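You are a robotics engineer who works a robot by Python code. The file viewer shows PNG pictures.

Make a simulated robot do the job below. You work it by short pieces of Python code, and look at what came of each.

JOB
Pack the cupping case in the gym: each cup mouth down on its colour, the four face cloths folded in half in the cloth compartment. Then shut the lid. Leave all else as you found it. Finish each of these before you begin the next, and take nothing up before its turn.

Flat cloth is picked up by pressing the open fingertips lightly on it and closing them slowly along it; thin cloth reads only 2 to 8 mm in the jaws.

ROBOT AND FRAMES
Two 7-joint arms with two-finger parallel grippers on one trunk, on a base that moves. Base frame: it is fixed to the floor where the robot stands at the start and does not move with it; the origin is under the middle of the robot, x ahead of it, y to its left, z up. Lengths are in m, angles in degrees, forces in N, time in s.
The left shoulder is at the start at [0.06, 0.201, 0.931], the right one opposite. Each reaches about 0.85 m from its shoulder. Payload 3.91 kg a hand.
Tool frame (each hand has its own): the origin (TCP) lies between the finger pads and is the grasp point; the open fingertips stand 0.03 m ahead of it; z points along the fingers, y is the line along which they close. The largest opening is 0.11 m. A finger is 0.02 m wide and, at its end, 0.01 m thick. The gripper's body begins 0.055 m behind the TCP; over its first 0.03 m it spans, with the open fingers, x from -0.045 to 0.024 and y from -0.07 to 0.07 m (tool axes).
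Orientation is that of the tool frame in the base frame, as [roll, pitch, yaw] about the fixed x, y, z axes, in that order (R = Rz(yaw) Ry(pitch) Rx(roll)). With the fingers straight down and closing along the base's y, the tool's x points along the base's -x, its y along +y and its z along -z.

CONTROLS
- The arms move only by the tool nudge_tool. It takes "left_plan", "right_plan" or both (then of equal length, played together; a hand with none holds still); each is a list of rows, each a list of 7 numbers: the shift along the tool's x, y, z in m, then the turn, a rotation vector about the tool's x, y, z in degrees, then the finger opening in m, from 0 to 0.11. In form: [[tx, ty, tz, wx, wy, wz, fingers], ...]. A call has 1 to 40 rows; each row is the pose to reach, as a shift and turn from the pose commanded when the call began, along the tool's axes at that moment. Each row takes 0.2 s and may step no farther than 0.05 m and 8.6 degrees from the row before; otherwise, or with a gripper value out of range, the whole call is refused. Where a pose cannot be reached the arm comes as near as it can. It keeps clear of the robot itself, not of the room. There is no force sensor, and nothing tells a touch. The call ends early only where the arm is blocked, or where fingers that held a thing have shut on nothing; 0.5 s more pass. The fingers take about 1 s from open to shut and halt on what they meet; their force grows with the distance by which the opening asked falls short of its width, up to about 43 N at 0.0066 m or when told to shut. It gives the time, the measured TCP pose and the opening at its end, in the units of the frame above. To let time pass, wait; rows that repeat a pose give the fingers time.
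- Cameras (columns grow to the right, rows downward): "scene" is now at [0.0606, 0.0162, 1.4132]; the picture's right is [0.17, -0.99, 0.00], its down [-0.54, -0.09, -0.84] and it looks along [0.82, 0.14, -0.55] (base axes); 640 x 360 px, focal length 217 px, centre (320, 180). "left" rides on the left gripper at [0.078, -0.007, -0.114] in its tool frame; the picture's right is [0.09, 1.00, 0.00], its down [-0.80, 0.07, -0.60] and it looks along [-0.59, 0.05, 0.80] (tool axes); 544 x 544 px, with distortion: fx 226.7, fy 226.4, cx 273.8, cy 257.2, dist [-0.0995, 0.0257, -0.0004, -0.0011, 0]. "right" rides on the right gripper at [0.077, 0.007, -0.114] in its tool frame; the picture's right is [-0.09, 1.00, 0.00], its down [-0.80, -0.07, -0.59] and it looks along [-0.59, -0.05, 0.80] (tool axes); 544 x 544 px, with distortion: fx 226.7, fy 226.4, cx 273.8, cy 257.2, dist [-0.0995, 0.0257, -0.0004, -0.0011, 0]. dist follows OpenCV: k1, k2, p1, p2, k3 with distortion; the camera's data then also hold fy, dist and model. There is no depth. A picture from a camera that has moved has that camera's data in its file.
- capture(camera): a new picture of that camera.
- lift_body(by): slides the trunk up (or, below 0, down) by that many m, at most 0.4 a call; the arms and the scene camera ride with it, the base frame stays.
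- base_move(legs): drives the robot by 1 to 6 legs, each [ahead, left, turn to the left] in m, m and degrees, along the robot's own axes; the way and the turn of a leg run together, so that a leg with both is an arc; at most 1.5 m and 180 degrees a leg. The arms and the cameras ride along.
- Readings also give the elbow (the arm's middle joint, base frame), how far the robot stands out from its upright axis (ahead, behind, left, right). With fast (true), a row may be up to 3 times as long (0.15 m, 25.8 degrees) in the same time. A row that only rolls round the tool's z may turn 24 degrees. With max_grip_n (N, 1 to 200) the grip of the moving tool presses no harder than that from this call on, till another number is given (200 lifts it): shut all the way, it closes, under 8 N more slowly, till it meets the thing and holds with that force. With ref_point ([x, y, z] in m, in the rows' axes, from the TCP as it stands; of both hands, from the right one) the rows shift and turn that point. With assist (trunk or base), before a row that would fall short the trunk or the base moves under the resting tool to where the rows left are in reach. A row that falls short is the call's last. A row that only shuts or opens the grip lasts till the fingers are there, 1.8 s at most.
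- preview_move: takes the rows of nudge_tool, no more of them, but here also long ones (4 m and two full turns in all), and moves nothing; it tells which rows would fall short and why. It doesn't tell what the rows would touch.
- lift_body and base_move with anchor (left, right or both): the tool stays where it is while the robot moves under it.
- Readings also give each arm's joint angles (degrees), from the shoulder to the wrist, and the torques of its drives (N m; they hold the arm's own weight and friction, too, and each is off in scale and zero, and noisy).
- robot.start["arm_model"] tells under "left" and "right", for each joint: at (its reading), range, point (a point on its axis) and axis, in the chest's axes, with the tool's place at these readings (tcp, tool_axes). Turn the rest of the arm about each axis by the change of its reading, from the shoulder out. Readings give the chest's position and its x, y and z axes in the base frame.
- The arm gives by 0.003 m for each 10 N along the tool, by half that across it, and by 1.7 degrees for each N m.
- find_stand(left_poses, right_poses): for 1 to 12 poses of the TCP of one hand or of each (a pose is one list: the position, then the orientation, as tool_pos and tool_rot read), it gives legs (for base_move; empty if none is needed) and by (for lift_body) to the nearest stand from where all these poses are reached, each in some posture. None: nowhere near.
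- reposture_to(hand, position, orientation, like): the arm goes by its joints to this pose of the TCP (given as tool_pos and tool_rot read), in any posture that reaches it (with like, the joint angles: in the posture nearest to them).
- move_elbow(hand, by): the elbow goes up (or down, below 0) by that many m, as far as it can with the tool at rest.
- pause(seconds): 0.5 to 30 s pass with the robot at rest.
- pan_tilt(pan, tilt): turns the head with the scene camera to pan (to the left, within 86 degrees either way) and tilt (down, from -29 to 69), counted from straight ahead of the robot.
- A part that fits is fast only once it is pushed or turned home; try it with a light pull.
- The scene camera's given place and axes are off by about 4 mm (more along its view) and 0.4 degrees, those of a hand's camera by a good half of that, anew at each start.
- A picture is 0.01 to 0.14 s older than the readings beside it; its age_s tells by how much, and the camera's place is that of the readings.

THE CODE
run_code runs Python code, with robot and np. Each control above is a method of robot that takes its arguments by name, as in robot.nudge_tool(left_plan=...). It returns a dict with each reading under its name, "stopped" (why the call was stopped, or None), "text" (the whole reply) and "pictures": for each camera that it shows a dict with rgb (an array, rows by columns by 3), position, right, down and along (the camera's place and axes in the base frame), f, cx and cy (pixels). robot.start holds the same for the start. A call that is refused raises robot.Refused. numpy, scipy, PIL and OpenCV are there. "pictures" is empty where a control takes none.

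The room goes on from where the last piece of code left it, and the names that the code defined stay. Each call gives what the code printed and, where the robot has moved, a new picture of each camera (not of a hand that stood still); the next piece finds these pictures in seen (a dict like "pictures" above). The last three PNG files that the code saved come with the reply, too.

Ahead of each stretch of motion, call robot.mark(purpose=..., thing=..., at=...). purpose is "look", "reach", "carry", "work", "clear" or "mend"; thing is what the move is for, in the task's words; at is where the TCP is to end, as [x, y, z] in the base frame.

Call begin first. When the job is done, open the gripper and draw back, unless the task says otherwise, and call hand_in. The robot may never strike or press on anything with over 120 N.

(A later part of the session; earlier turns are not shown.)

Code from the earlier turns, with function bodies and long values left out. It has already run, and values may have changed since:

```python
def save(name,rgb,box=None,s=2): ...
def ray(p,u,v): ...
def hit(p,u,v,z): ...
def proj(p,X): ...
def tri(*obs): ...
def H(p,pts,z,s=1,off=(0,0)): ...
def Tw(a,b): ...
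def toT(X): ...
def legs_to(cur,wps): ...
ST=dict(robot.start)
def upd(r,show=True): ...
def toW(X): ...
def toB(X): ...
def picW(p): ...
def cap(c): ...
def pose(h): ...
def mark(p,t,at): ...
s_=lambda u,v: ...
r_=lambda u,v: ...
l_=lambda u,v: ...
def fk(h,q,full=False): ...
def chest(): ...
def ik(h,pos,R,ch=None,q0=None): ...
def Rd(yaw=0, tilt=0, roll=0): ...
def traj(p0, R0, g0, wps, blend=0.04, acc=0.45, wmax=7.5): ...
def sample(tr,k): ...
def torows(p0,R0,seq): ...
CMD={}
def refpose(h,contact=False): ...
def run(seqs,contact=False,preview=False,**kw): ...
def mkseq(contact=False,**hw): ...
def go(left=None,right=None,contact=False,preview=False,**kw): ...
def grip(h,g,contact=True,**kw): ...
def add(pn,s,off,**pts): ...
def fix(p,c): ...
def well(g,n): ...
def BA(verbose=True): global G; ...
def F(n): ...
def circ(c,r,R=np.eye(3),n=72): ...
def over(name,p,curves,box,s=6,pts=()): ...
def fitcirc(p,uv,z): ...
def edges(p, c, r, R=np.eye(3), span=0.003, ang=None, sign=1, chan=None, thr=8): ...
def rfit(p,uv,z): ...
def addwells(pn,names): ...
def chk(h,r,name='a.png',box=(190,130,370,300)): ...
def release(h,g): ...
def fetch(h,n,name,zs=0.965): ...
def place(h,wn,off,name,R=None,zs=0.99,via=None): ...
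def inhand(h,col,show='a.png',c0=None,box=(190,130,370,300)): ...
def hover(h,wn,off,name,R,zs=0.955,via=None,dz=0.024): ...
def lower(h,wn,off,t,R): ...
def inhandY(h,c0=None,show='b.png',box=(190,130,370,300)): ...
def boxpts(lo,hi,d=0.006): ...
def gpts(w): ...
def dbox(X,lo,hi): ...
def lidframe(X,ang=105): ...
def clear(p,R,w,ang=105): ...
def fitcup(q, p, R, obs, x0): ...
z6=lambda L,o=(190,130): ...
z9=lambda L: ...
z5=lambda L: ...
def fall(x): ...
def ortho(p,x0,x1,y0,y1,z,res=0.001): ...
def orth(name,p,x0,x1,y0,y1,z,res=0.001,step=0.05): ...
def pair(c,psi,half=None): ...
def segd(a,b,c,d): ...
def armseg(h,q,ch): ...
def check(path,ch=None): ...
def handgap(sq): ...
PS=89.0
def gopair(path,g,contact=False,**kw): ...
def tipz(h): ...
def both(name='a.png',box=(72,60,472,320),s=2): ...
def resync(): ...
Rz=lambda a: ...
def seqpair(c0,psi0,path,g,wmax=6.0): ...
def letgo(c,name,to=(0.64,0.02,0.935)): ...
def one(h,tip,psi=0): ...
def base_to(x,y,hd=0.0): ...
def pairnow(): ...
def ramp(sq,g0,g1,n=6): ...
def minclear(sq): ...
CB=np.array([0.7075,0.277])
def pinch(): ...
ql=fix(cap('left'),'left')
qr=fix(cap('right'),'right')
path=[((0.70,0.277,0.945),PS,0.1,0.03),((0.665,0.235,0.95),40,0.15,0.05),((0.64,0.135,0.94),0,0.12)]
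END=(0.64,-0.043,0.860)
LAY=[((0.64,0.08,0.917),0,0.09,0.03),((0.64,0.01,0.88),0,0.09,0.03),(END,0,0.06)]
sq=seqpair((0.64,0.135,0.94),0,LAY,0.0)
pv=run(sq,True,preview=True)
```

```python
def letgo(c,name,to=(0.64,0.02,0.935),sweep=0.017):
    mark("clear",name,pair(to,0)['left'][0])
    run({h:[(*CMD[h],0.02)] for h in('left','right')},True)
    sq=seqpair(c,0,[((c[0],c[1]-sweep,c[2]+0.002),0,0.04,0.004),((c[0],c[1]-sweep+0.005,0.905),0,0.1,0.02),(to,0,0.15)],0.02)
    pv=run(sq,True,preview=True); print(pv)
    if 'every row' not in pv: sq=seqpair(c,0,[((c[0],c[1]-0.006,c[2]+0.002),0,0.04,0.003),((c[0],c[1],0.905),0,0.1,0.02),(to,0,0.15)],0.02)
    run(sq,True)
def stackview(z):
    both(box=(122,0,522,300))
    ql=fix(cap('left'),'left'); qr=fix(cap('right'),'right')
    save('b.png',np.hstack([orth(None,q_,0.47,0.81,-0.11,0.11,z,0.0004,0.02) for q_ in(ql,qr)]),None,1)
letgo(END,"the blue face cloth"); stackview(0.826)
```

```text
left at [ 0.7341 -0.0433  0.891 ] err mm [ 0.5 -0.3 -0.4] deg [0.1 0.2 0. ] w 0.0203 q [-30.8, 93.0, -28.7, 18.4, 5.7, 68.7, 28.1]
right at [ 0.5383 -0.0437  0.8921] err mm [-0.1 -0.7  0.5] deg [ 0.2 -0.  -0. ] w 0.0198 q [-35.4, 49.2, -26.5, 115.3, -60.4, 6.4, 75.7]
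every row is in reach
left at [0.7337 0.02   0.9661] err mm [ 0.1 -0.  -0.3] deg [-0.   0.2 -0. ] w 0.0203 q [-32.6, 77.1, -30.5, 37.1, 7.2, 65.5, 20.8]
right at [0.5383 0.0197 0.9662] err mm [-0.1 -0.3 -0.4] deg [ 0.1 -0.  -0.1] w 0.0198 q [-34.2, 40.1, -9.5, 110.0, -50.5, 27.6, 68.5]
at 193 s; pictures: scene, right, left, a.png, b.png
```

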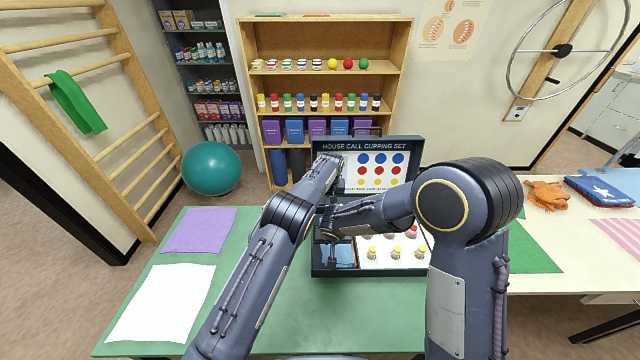

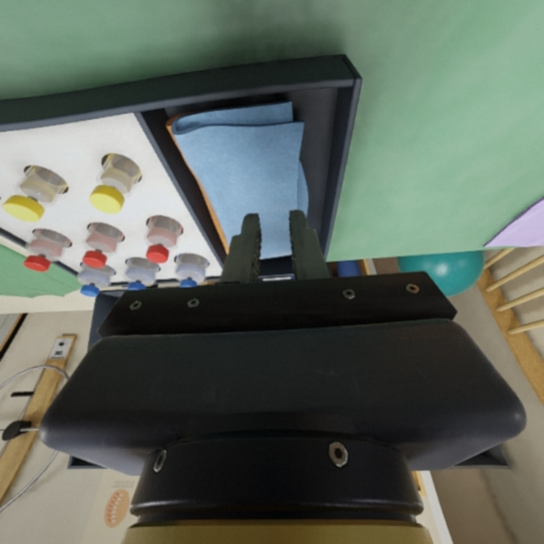

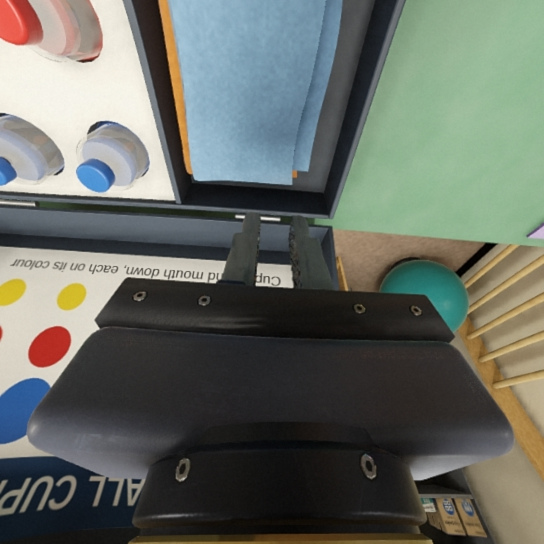

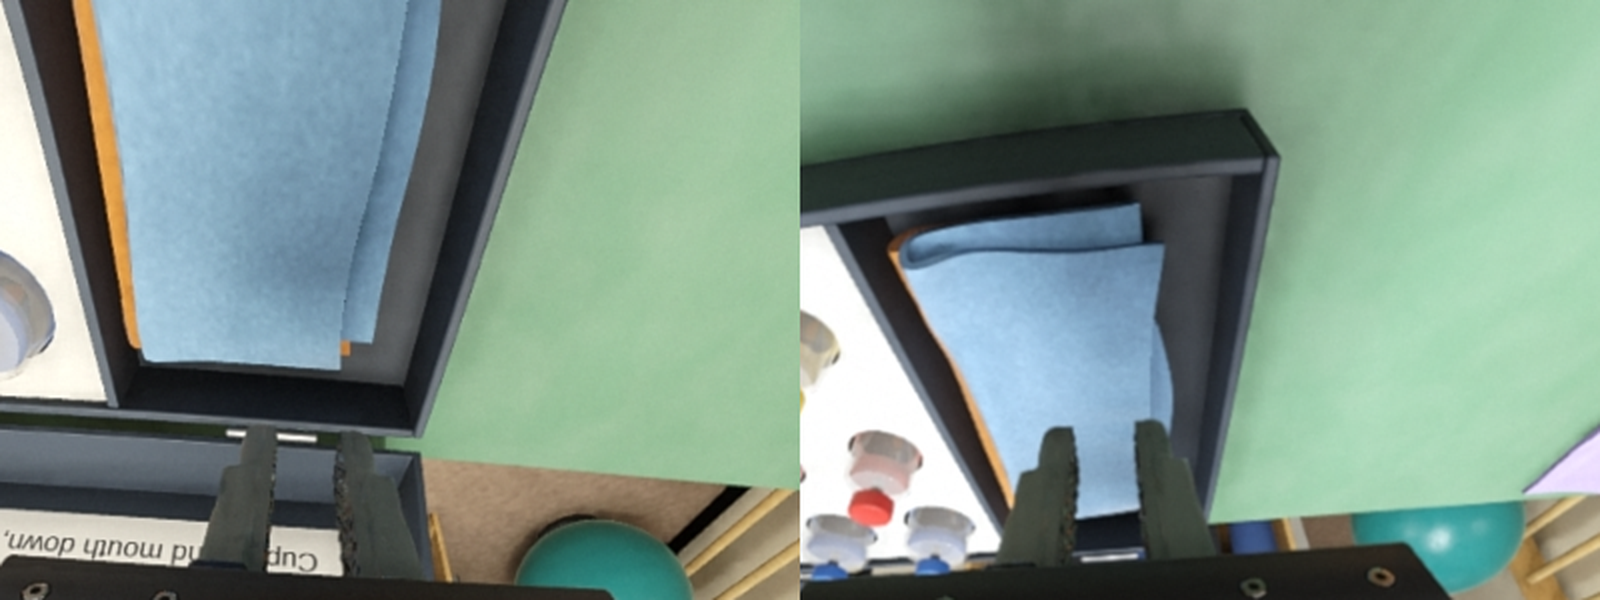

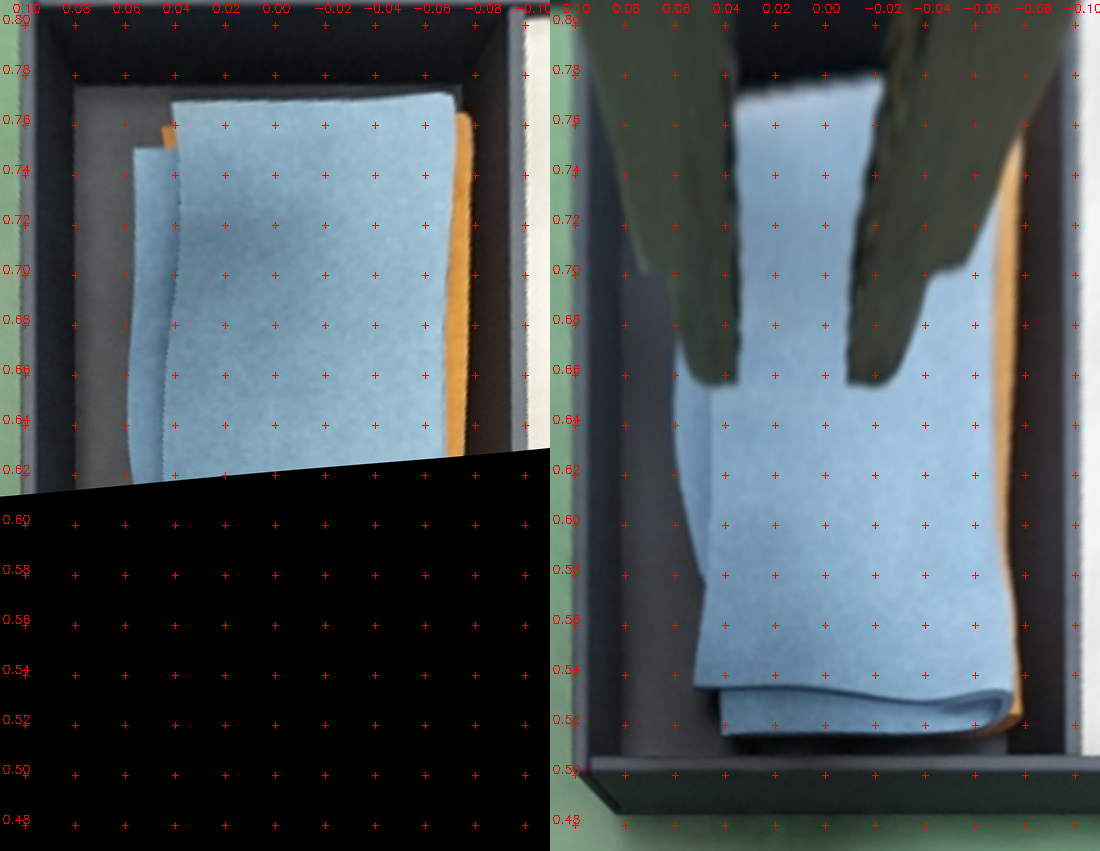

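```python
CW=np.array([0.4228,0.5665])
mark("reach","the white face cloth",pair((*CW,0.802),PS)['left'][0])
base_to(0.068,0.30)
c,psi,hf=pairnow(); print(c,psi,hf)
sq=ramp(seqpair(c,psi,[((0.56,0.47,0.93),40,0.2,0.08),((*CW,0.89),PS,0.2,0.02),((*CW,0.825),PS,0.12,0),((*CW,0.812),PS,0.06,0),((*CW,0.8015),PS,0.03)],0.045,wmax=7),0.02,0.045)
print(minclear(sq)); pv=run(sq,preview=True); print(pv); assert 'every row' in pv
run(sq); print(tipz('left'),tipz('right'))
ql=fix(cap('left'),'left'); qr=fix(cap('right'),'right')
save('b.png',np.vstack([orth(None,ql,0.28,0.57,0.42,0.72,0.805,0.0005,0.02),orth(None,qr,0.28,0.57,0.42,0.72,0.805,0.0005,0.02)]),None,1)
```

```text
base [0.068  0.2955 1.1082] -0.2 None
[0.6399 0.2525 0.9346] -0.1017798165424462 0.09484585065552205
{'case': 0.1655, 'lid': 0.1277, 'table': -0.0015}
every row is in reach
left at [0.4239 0.6622 0.8346] err mm [-0.5  2.1  1.7] deg [-0.1 -0.2  0.2] w 0.0452 q [-11.5, 50.1, -46.2, 119.8, 23.4, 9.3, 47.9]
right at [0.4206 0.4671 0.8352] err mm [-0.4  2.2  2.1] deg [-0.1  0.1 -0.2] w 0.0447 q [-24.0, 71.2, 20.7, 98.8, -62.4, 20.6, 2.2]
[0.424  0.6586 0.8032] [0.4206 0.469  0.8036]
at 199 s; pictures: scene, right, left, b.png
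```

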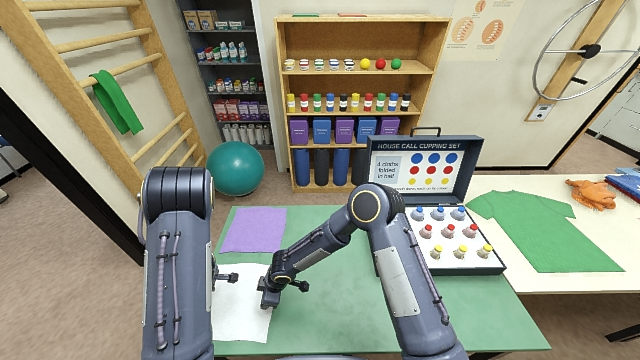

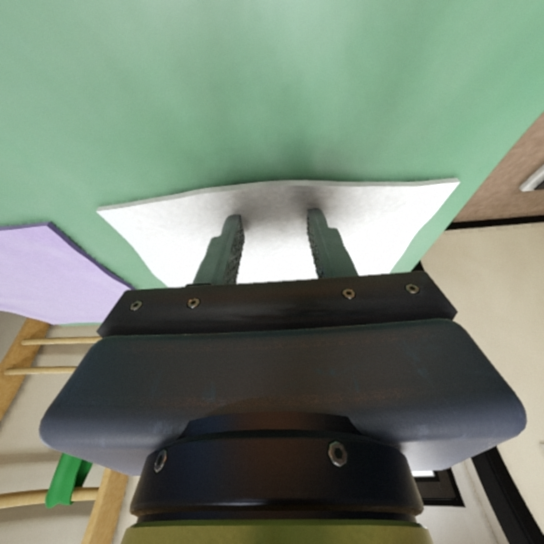

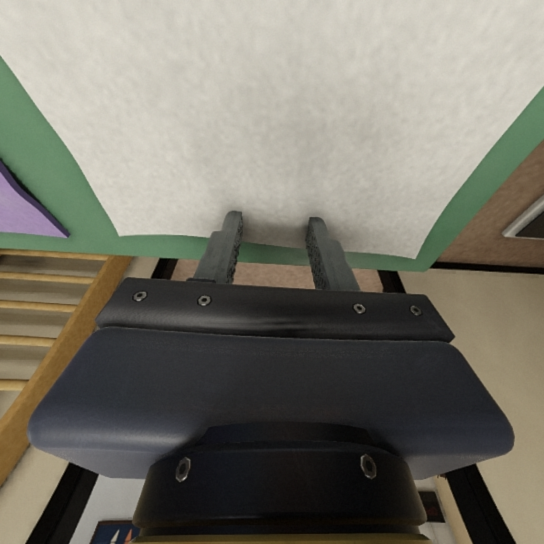

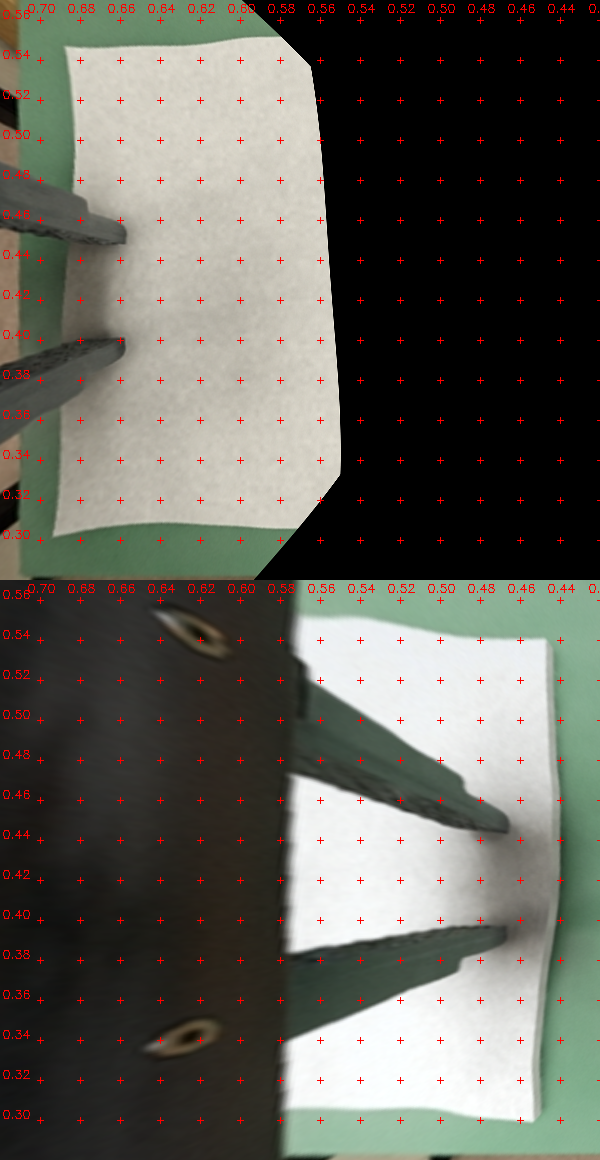

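```python
mark("work","the white face cloth",pose('left')[0])
pinch()
ql=fix(cap('left'),'left'); qr=fix(cap('right'),'right')
save('b.png',np.vstack([orth(None,ql,0.28,0.57,0.42,0.72,0.805,0.0005,0.02),orth(None,qr,0.28,0.57,0.42,0.72,0.805,0.0005,0.02)]),None,1)
```

```text
STOPPED stopped in row 2 (right hand): the held thing left the tool; the commanded pose is now the measured one
t: 201.4
left_tool_pos: [0.6601, -0.6571, 0.8351]
left_tool_rot: [179.8, 11.8, 53.9]
left_gripper_width: 0.0293
left_joint angles: [-11.9, 50.2, -46.7, 119.6, 23.3, 10.2, 48.0]
left_joint torques: [-4.89, -11.26, -1.14, -1.31, 0.01, -0.18, -0.03]
left_elbow: [0.777, -0.567, 1.3299]
right_tool_pos: [0.7741, -0.4997, 0.8358]
right_tool_rot: [179.8, 21.9, 53.8]
right_gripper_width: 0.0289
right_joint angles: [-23.6, 71.2, 21.2, 98.6, -62.0, 21.1, 1.5]
right_joint torques: [-4.7, -10.9, 3.59, -2.07, -0.14, -0.64, 0.0]
right_elbow: [0.944, -0.265, 1.255]
left joints allow a turn about the tool's z 
left at [0.4242 0.6619 0.8351] err mm [-0.3  1.8  2.2] deg [-0.2  0.2  0.1] w 0.0293 q [-11.9, 50.2, -46.7, 119.6, 23.3, 10.2, 48.0]
right at [0.4217 0.4676 0.8358] err mm [0.7 2.7 2.7] deg [-0.1  0.2  0.1] w 0.0289 q [-23.6, 71.2, 21.2, 98.6, -62.0, 21.1, 1.5]
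left at [0.4246 0.662  0.8348] err mm [0.4 0.1 0.7] deg [-0.1  0.1 -0.2] w 0.0042 q [-11.8, 50.4, -46.6, 119.3, 23.3, 10.4, 47.9]
right at [0.421  0.4676 0.8352] err mm [-0.7 -0.   0.4] deg [ 0.   0.1 -0.1] w 0.0038 q [-23.6, 71.4, 21.3, 98.5, -61.9, 21.2, 1.3]
at 203 s; pictures: scene, right, left, b.png
```

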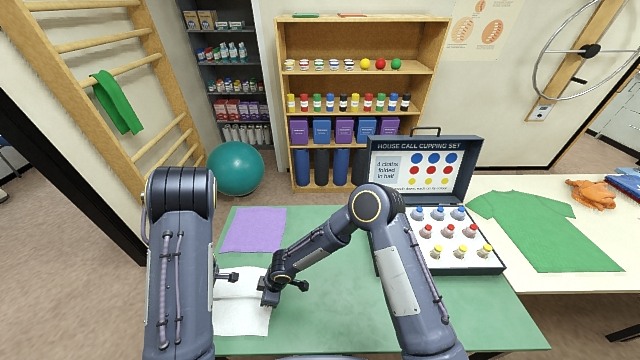

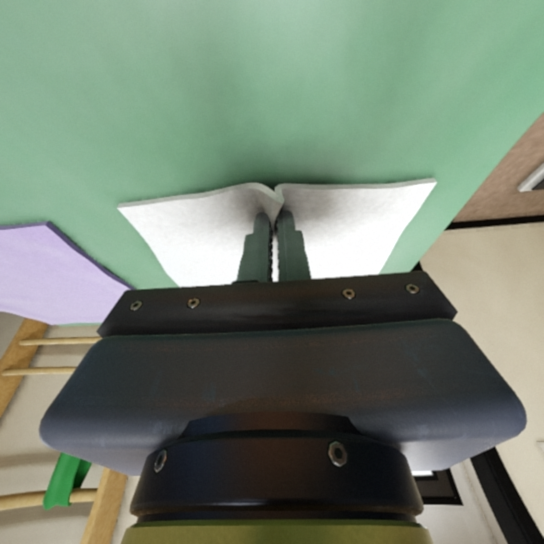

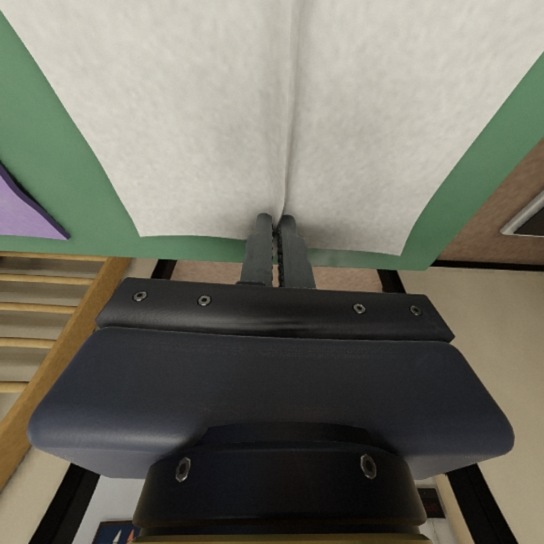

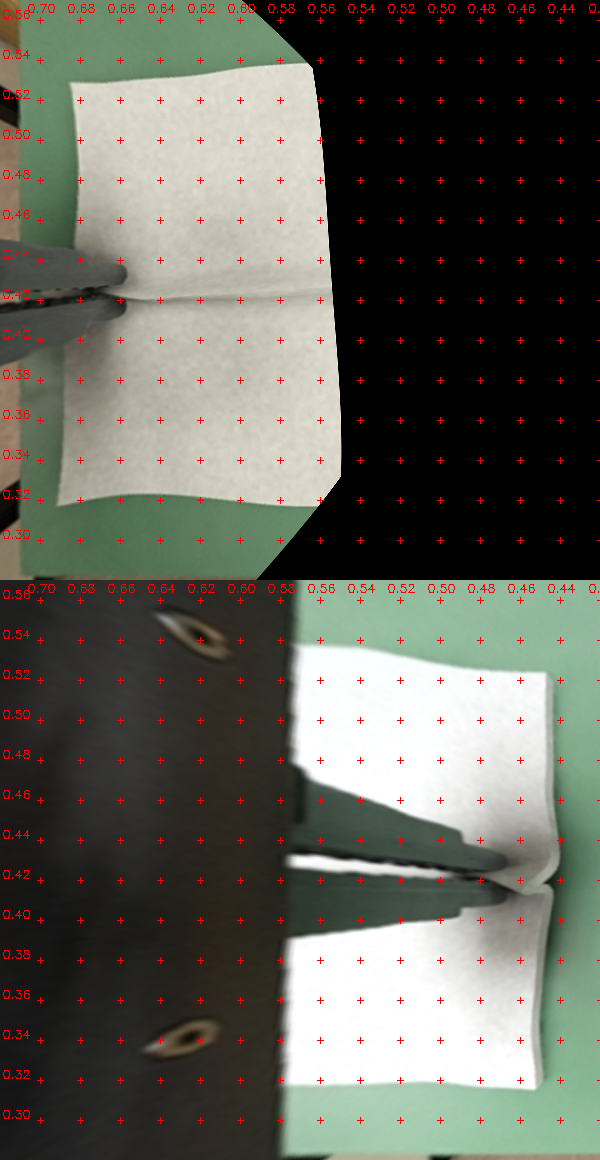

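```python
c,psi,hf=pairnow(); print(c,psi,hf)
path=[((c[0],c[1],0.945),psi,0.1,0.03),((0.57,0.50,0.95),32,0.15,0.06),((0.64,0.405,0.945),0,0.12)]
sq=seqpair(c,psi,path,0.0); pv=run(sq,preview=True); print(pv)
assert 'every row' in pv
mark("carry","the white face cloth",pair((0.64,-0.038,0.866),0)['left'][0])
run(sq)
assert ST['left_gripper_width']>0.002 and ST['right_gripper_width']>0.002
base_to(0.068,0.035)
print(pairnow(),ST['left_gripper_width'],ST['right_gripper_width']); both(box=(122,0,522,300))
```

```text
[0.4227 0.5686 0.8035] 88.94421351369587 0.09454412455454646
every row is in reach
left at [0.7334 0.4043 0.9749] err mm [-0.3 -0.7 -1.5] deg [ 0.  -0.   0.2] w 0.0042 q [-24.0, 62.9, -29.5, 56.2, 4.9, 55.6, 7.4]
right at [0.5389 0.404  0.9757] err mm [ 0.5 -1.  -0.9] deg [ 0.3 -0.2  0. ] w 0.0038 q [-43.8, 53.4, -1.2, 90.7, -45.5, 41.4, 75.3]
base [0.0672 0.0433 1.1084] -0.35 None
(array([0.6394, 0.1485, 0.9438]), np.float64(-0.09296453921121953), np.float64(0.09456824747740147)) 0.0042 0.0038
at 212 s; pictures: scene, right, left, a.png
```

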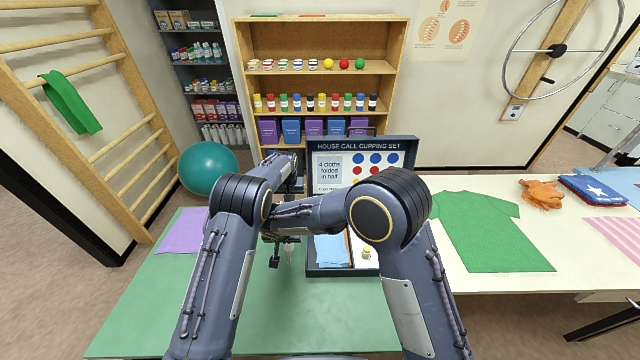

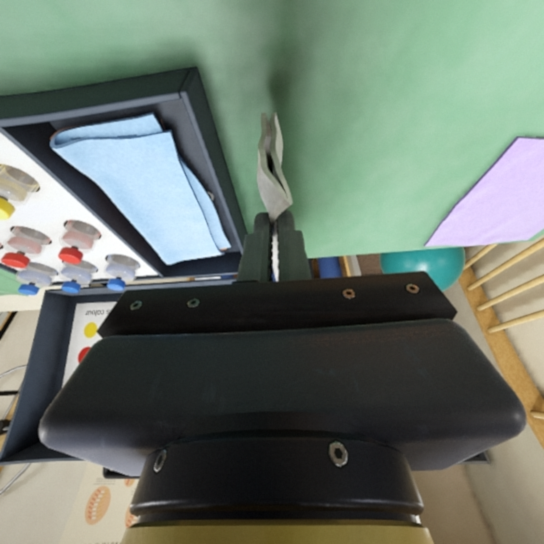

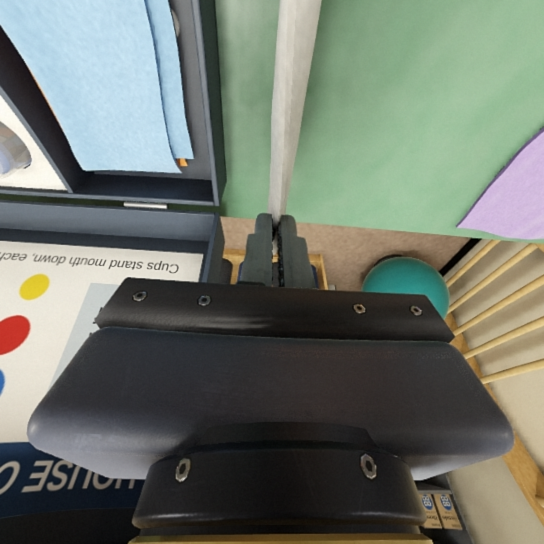

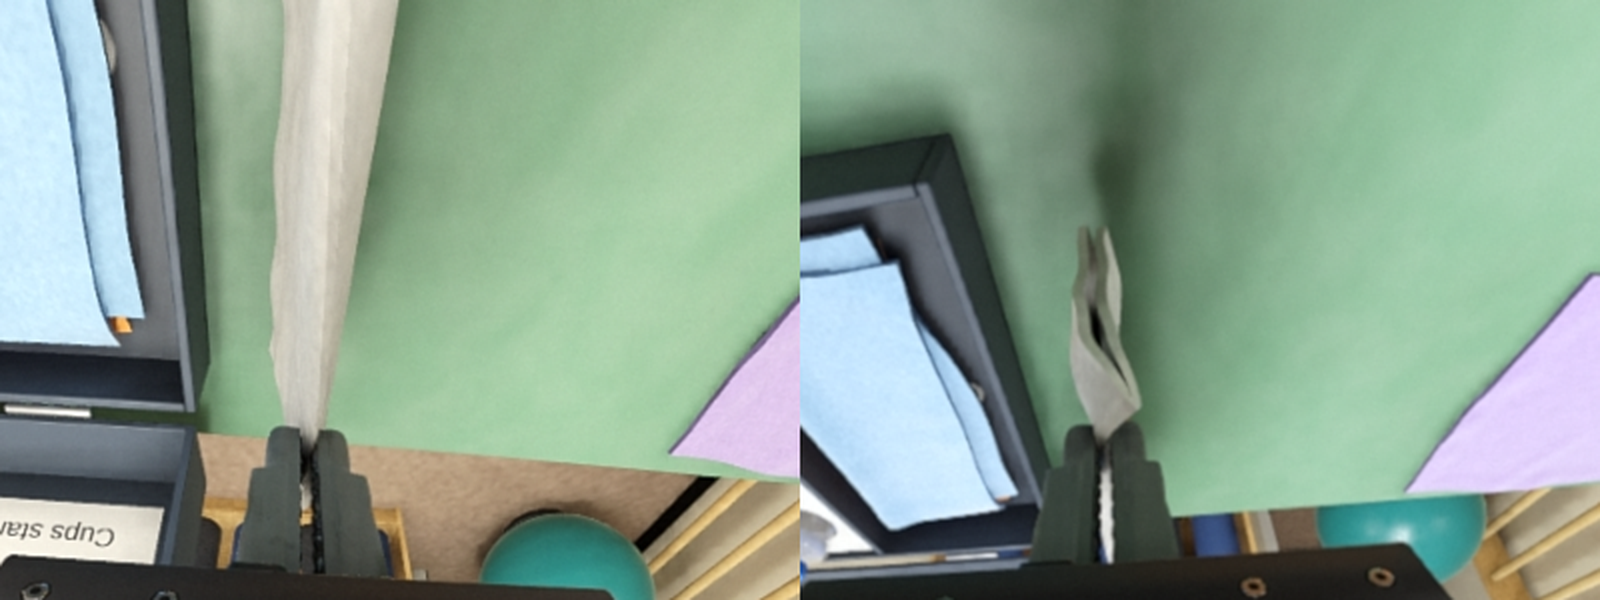

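```python
END=(0.64,-0.037,0.866)
LAY=[((0.64,0.08,0.915),0,0.09,0.03),((0.64,0.01,0.882),0,0.09,0.03),(END,0,0.06)]
c,psi,hf=pairnow()
sq=seqpair(c,psi,LAY,0.0); pv=run(sq,preview=True); print(pv)
assert 'every row' in pv
run(sq); both(box=(122,0,522,300))
```

```text
every row is in reach
left at [ 0.7336 -0.0378  0.8977] err mm [-0.1 -0.8  0.3] deg [0.1 0.  0.1] w 0.0042 q [-31.3, 87.2, -28.2, 29.0, 5.3, 63.4, 25.9]
right at [ 0.538  -0.0369  0.8977] err mm [-0.4  0.1  0.1] deg [-0.  -0.2 -0. ] w 0.0038 q [-36.0, 49.2, -22.1, 113.6, -61.9, 10.9, 79.1]
at 216 s; pictures: scene, right, left, a.png
```

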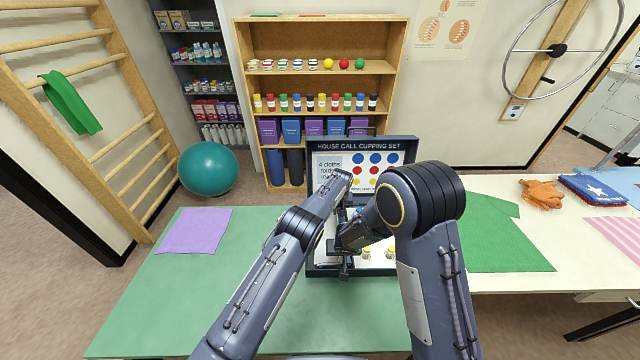

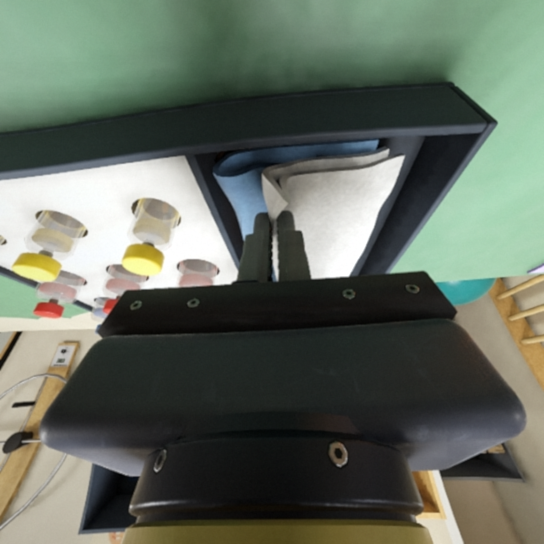

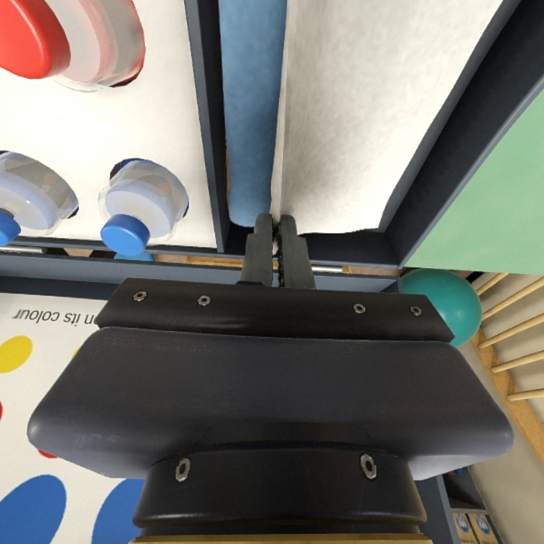

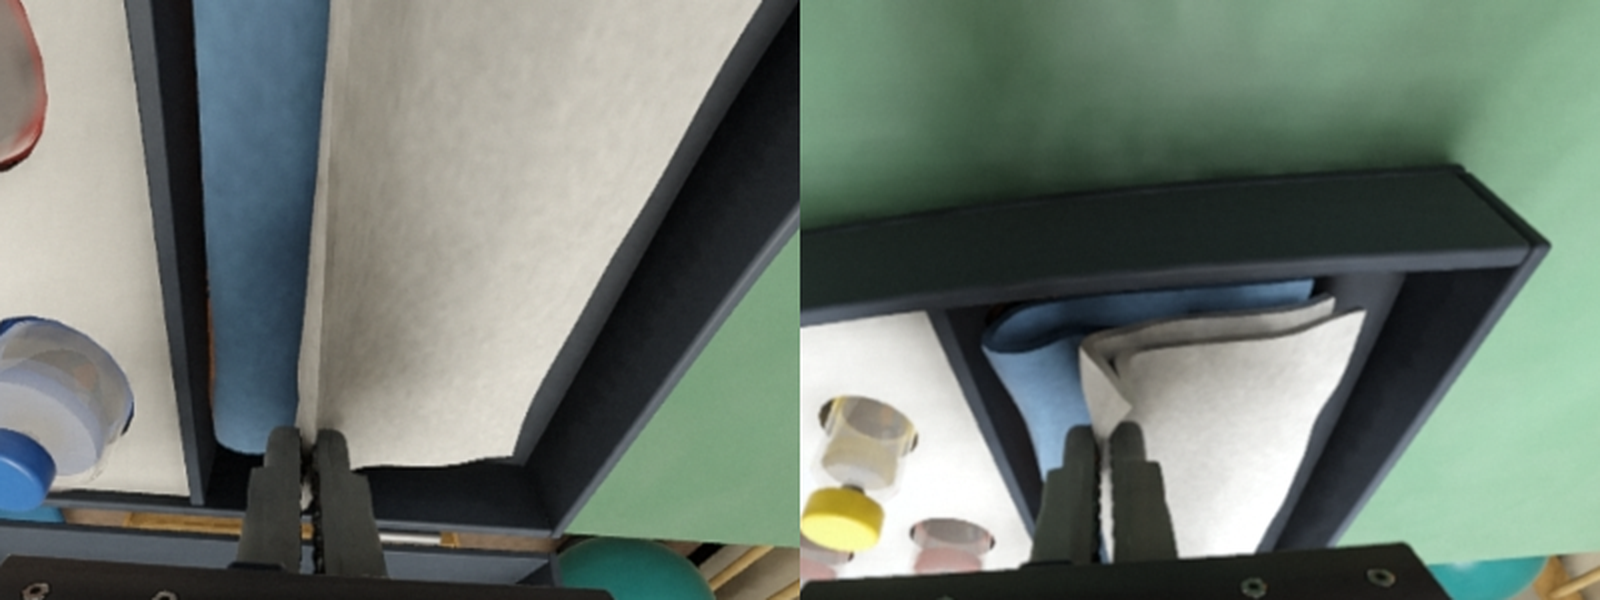

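```python
letgo(END,"the white face cloth",sweep=0.022); stackview(0.835)
```

```text
left at [ 0.7339 -0.0374  0.8978] err mm [ 0.3 -0.4  0.4] deg [0.1 0.1 0.1] w 0.0202 q [-31.2, 87.3, -28.2, 28.7, 5.3, 63.6, 25.9]
right at [ 0.5381 -0.0376  0.8973] err mm [-0.3 -0.6 -0.3] deg [ 0.  -0.2  0.1] w 0.0198 q [-35.7, 49.2, -21.9, 113.6, -61.9, 11.0, 78.9]
every row is in reach
left at [0.7336 0.0196 0.9665] err mm [-0.1 -0.4  0.1] deg [0.1 0.  0.1] w 0.0202 q [-31.3, 74.4, -28.4, 41.1, 4.6, 63.1, 20.1]
right at [0.5379 0.0198 0.9668] err mm [-0.5 -0.2  0.2] deg [-0.  -0.2 -0. ] w 0.0198 q [-33.9, 41.7, -6.0, 108.1, -52.8, 30.1, 71.8]
at 219 s; pictures: scene, right, left, a.png, b.png
```

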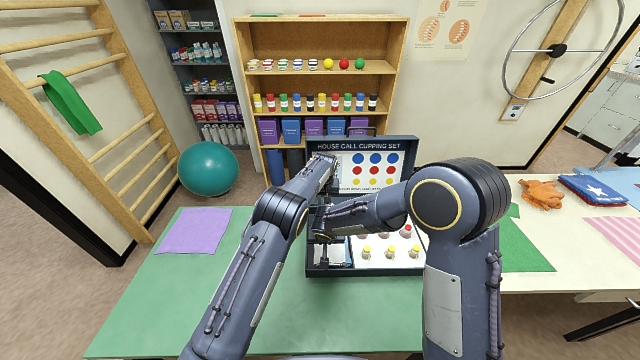

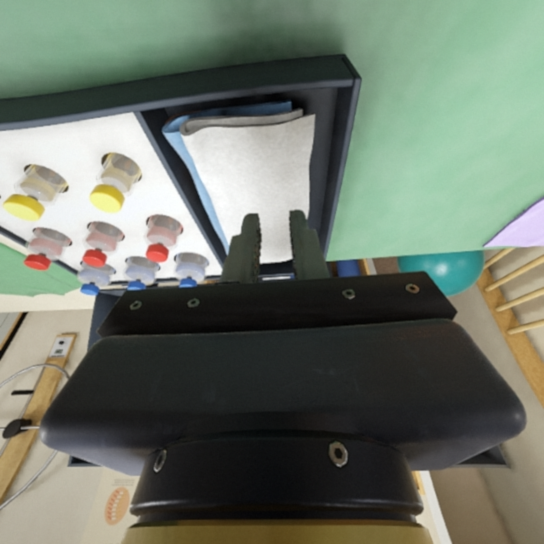

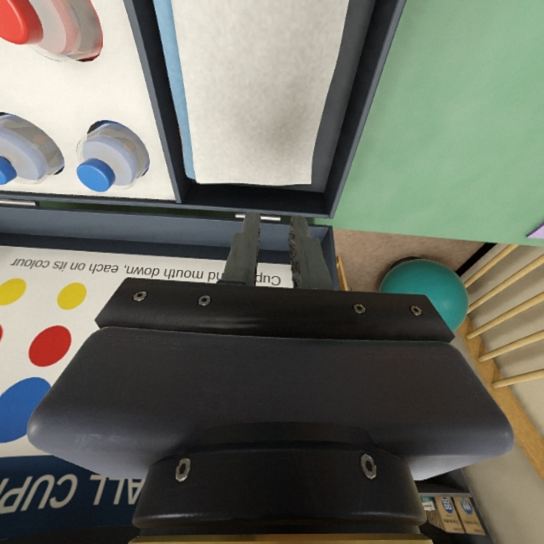

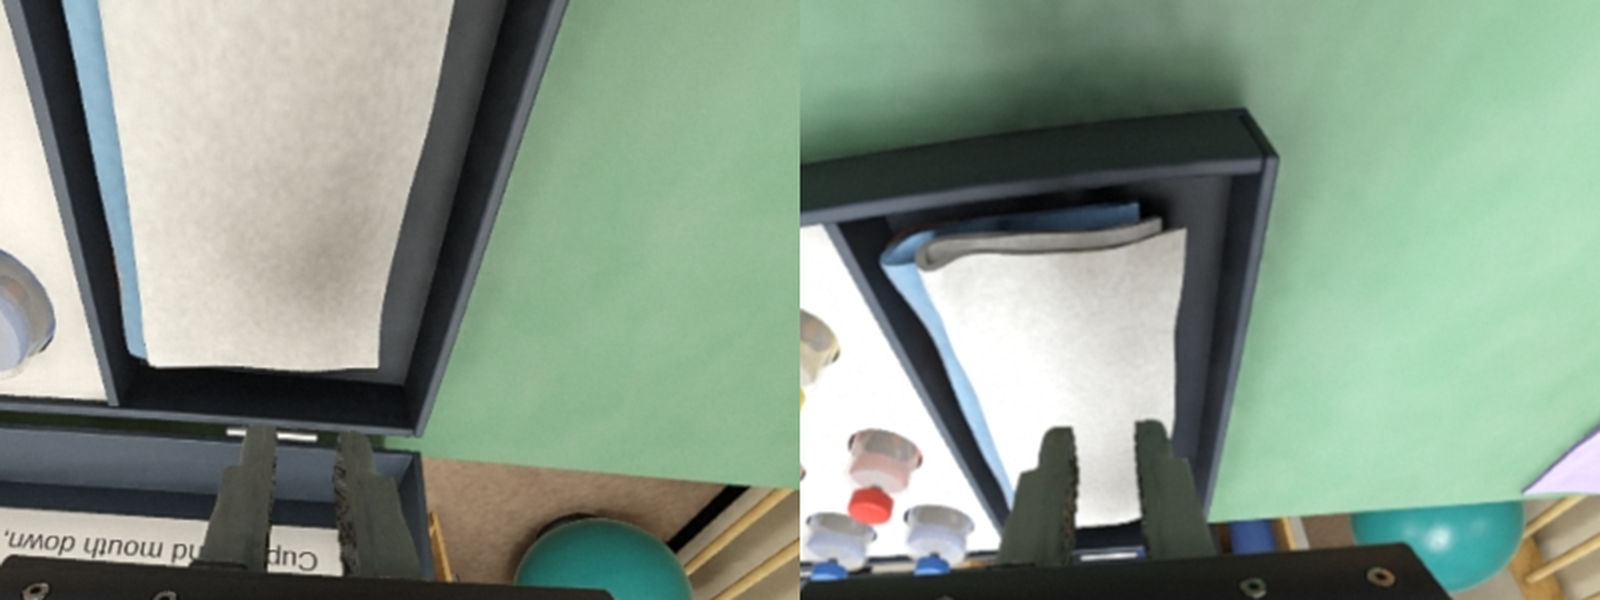

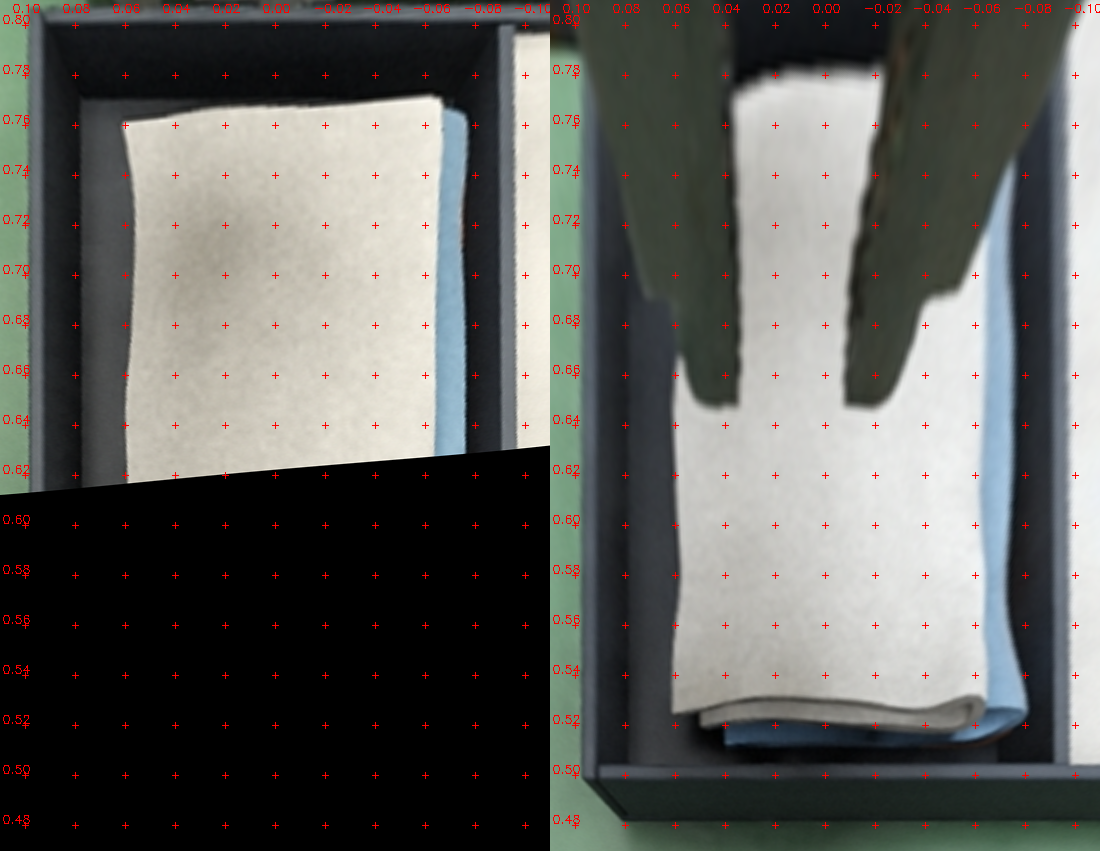

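```python
CP=np.array([0.7128,0.566])
mark("reach","the purple face cloth",pair((*CP,0.802),PS)['left'][0])
base_to(0.068,0.36)
c,psi,hf=pairnow(); print(c,psi,hf)
sq=ramp(seqpair(c,psi,[((0.67,0.50,0.935),45,0.2,0.05),((*CP,0.89),PS,0.2,0.02),((*CP,0.825),PS,0.12,0),((*CP,0.812),PS,0.06,0),((*CP,0.8015),PS,0.03)],0.045,wmax=7),0.02,0.045)
print(minclear(sq)); pv=run(sq,preview=True); print(pv); assert 'every row' in pv
run(sq); print(tipz('left'),tipz('right'))
def clothview(x0):
    ql=fix(cap('left'),'left'); qr=fix(cap('right'),'right')
    save('b.png',np.vstack([orth(None,q_,x0,x0+0.29,0.42,0.72,0.805,0.0005,0.02) for q_ in(ql,qr)]),None,1)
clothview(0.57)
```

```text
base [0.0684 0.358  1.1087] -0.07 None
[0.641  0.3372 0.9349] 0.1717403788249573 0.09500362187422205
{'case': 0.233, 'lid': 0.1991, 'table': -0.0015}
every row is in reach
left at [0.7149 0.6615 0.8347] err mm [0.4 1.9 1.8] deg [-0.2  0.  -0. ] w 0.0451 q [-9.1, 78.6, -47.3, 48.6, 17.0, 57.2, 77.7]
right at [0.7119 0.4657 0.8352] err mm [0.9 1.3 2.1] deg [ 0.2 -0.  -0. ] w 0.0449 q [-9.6, 94.1, 38.0, 27.5, -40.9, 63.3, -62.2]
[0.7148 0.6578 0.8033] [0.7119 0.4678 0.8036]
at 226 s; pictures: scene, right, left, b.png
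```

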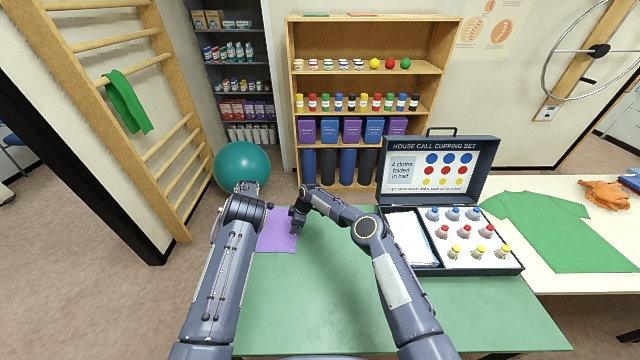

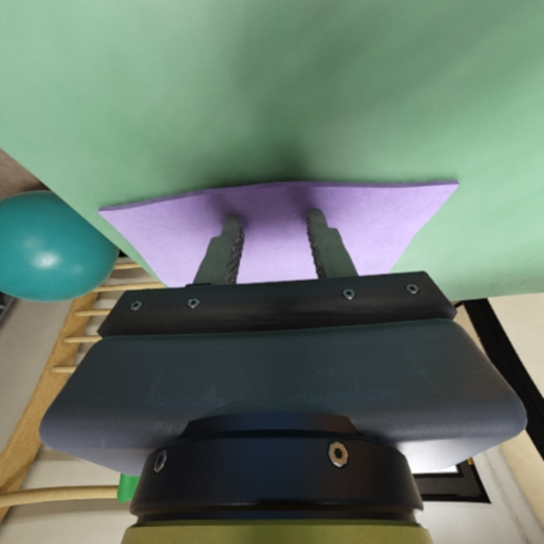

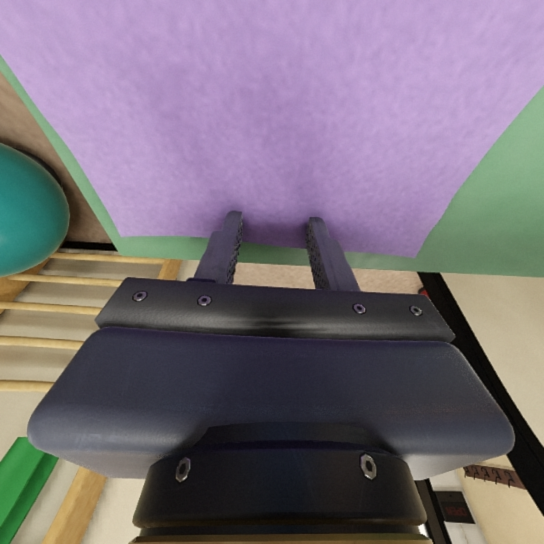

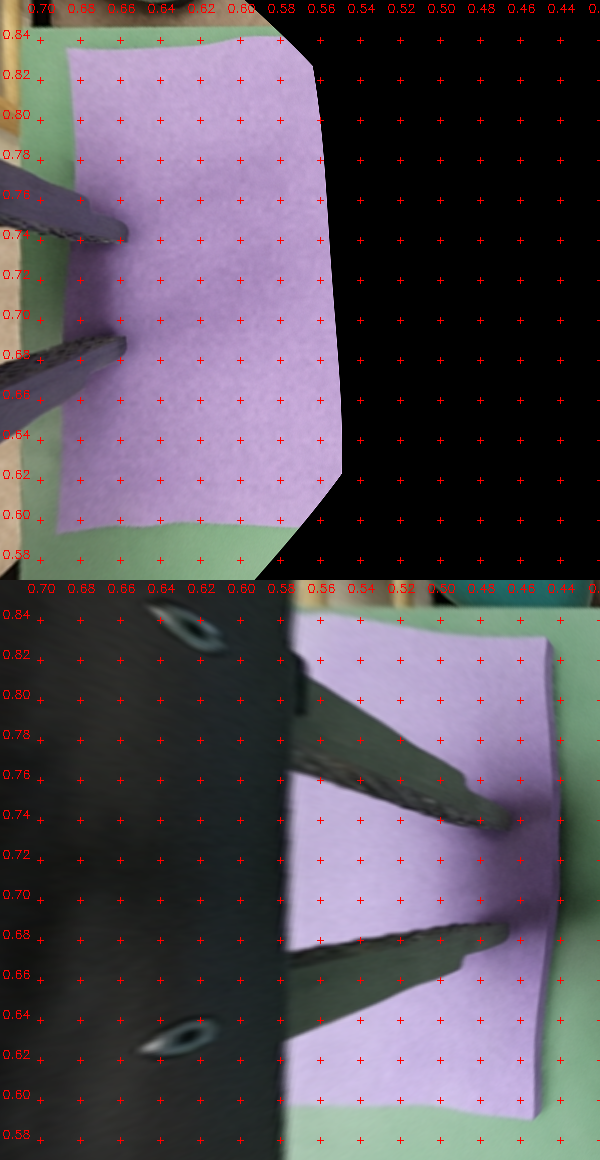

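```python
mark("work","the purple face cloth",pose('left')[0])
r=run({h:[(*CMD[h],g) for g in (0.032,0.0)] for h in('left','right')},True)
if r['stopped']:
    resync(); run({h:[(CMD[h][0]-[0,0,0.001],CMD[h][1],0.0)]*4 for h in('left','right')},True)
clothview(0.57)
```

```text
left at [0.7148 0.6609 0.8346] err mm [0.3 1.3 1.7] deg [-0.  -0.2  0.2] w 0.0042 q [-9.4, 78.6, -47.5, 48.9, 17.0, 56.9, 78.0]
right at [0.7122 0.4659 0.8351] err mm [1.2 1.5 2. ] deg [-0.1 -0.2  0. ] w 0.0047 q [-9.9, 94.1, 37.8, 27.2, -40.9, 63.5, -62.0]
at 232 s; pictures: scene, right, left, b.png
```

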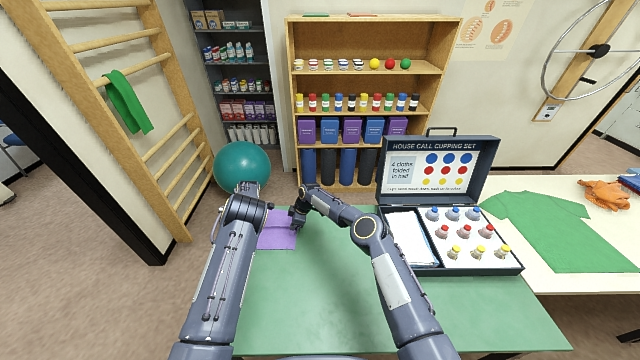

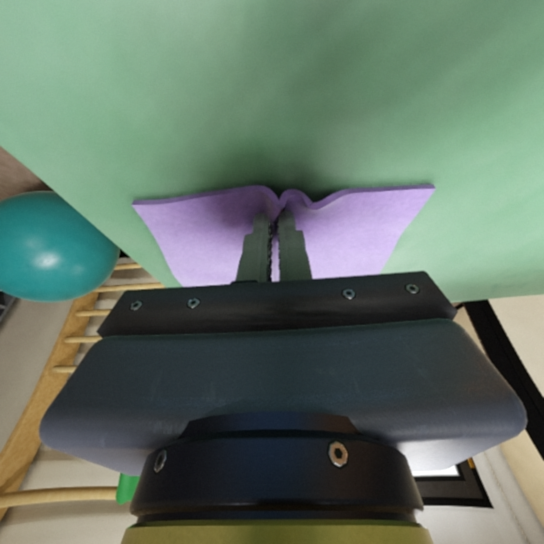

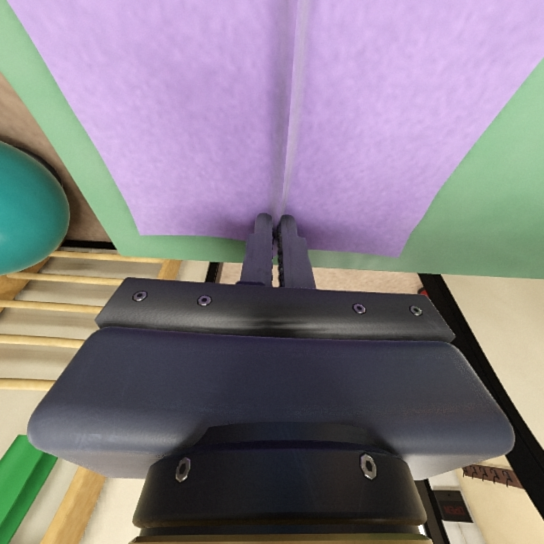

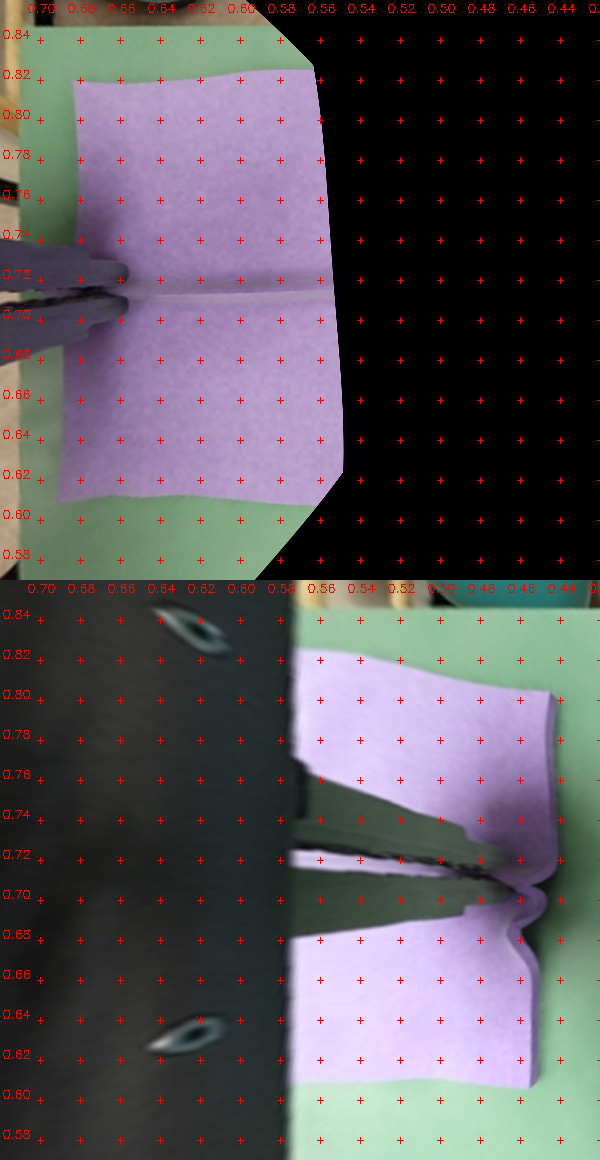

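```python
qr=fix(cap('right'),'right'); save('a.png',qr['rgb'],(120,160,450,250),4.8)
e=[(435,186),(400,187),(350,189),(335,193),(322,203),(315,207),(308,200),(300,192),(291,190),(283,196)]
# the edge lies near the plane y=0.448: intersect rays with it
def hity(p,u,v,y):
    o,d=ray(p,u,v); return o+d*(y-o[1])/d[1]
X=np.array([hity(qr,u,v,y) for (u,v),y in zip(e,np.linspace(0.453,0.446,len(e)))]); print(X, np.linalg.norm(np.diff(X,axis=0),axis=1).sum())
e=[(133,203),(170,198),(220,190),(250,186),(268,188),(279,198)]
X=np.array([hity(qr,u,v,0.445) for u,v in e]); print(X, np.linalg.norm(np.diff(X,axis=0),axis=1).sum())
```

```text
[[0.6076 0.453  0.8052]
 [0.6307 0.4522 0.8048]
 [0.6626 0.4514 0.8042]
 [0.6727 0.4507 0.8076]
 [0.682  0.4499 0.8159]
 [0.6866 0.4491 0.8195]
 [0.6901 0.4483 0.8141]
 [0.6943 0.4476 0.8074]
 [0.6996 0.4468 0.8058]
 [0.7047 0.446  0.8113]] 0.11159075330796212
[[0.8036 0.445  0.8036]
 [0.7771 0.445  0.8033]
 [0.7439 0.445  0.8013]
 [0.7248 0.445  0.8006]
 [0.7135 0.445  0.8041]
 [0.7071 0.445  0.8137]] 0.10229819520899605
at 232 s; pictures: a.png
```

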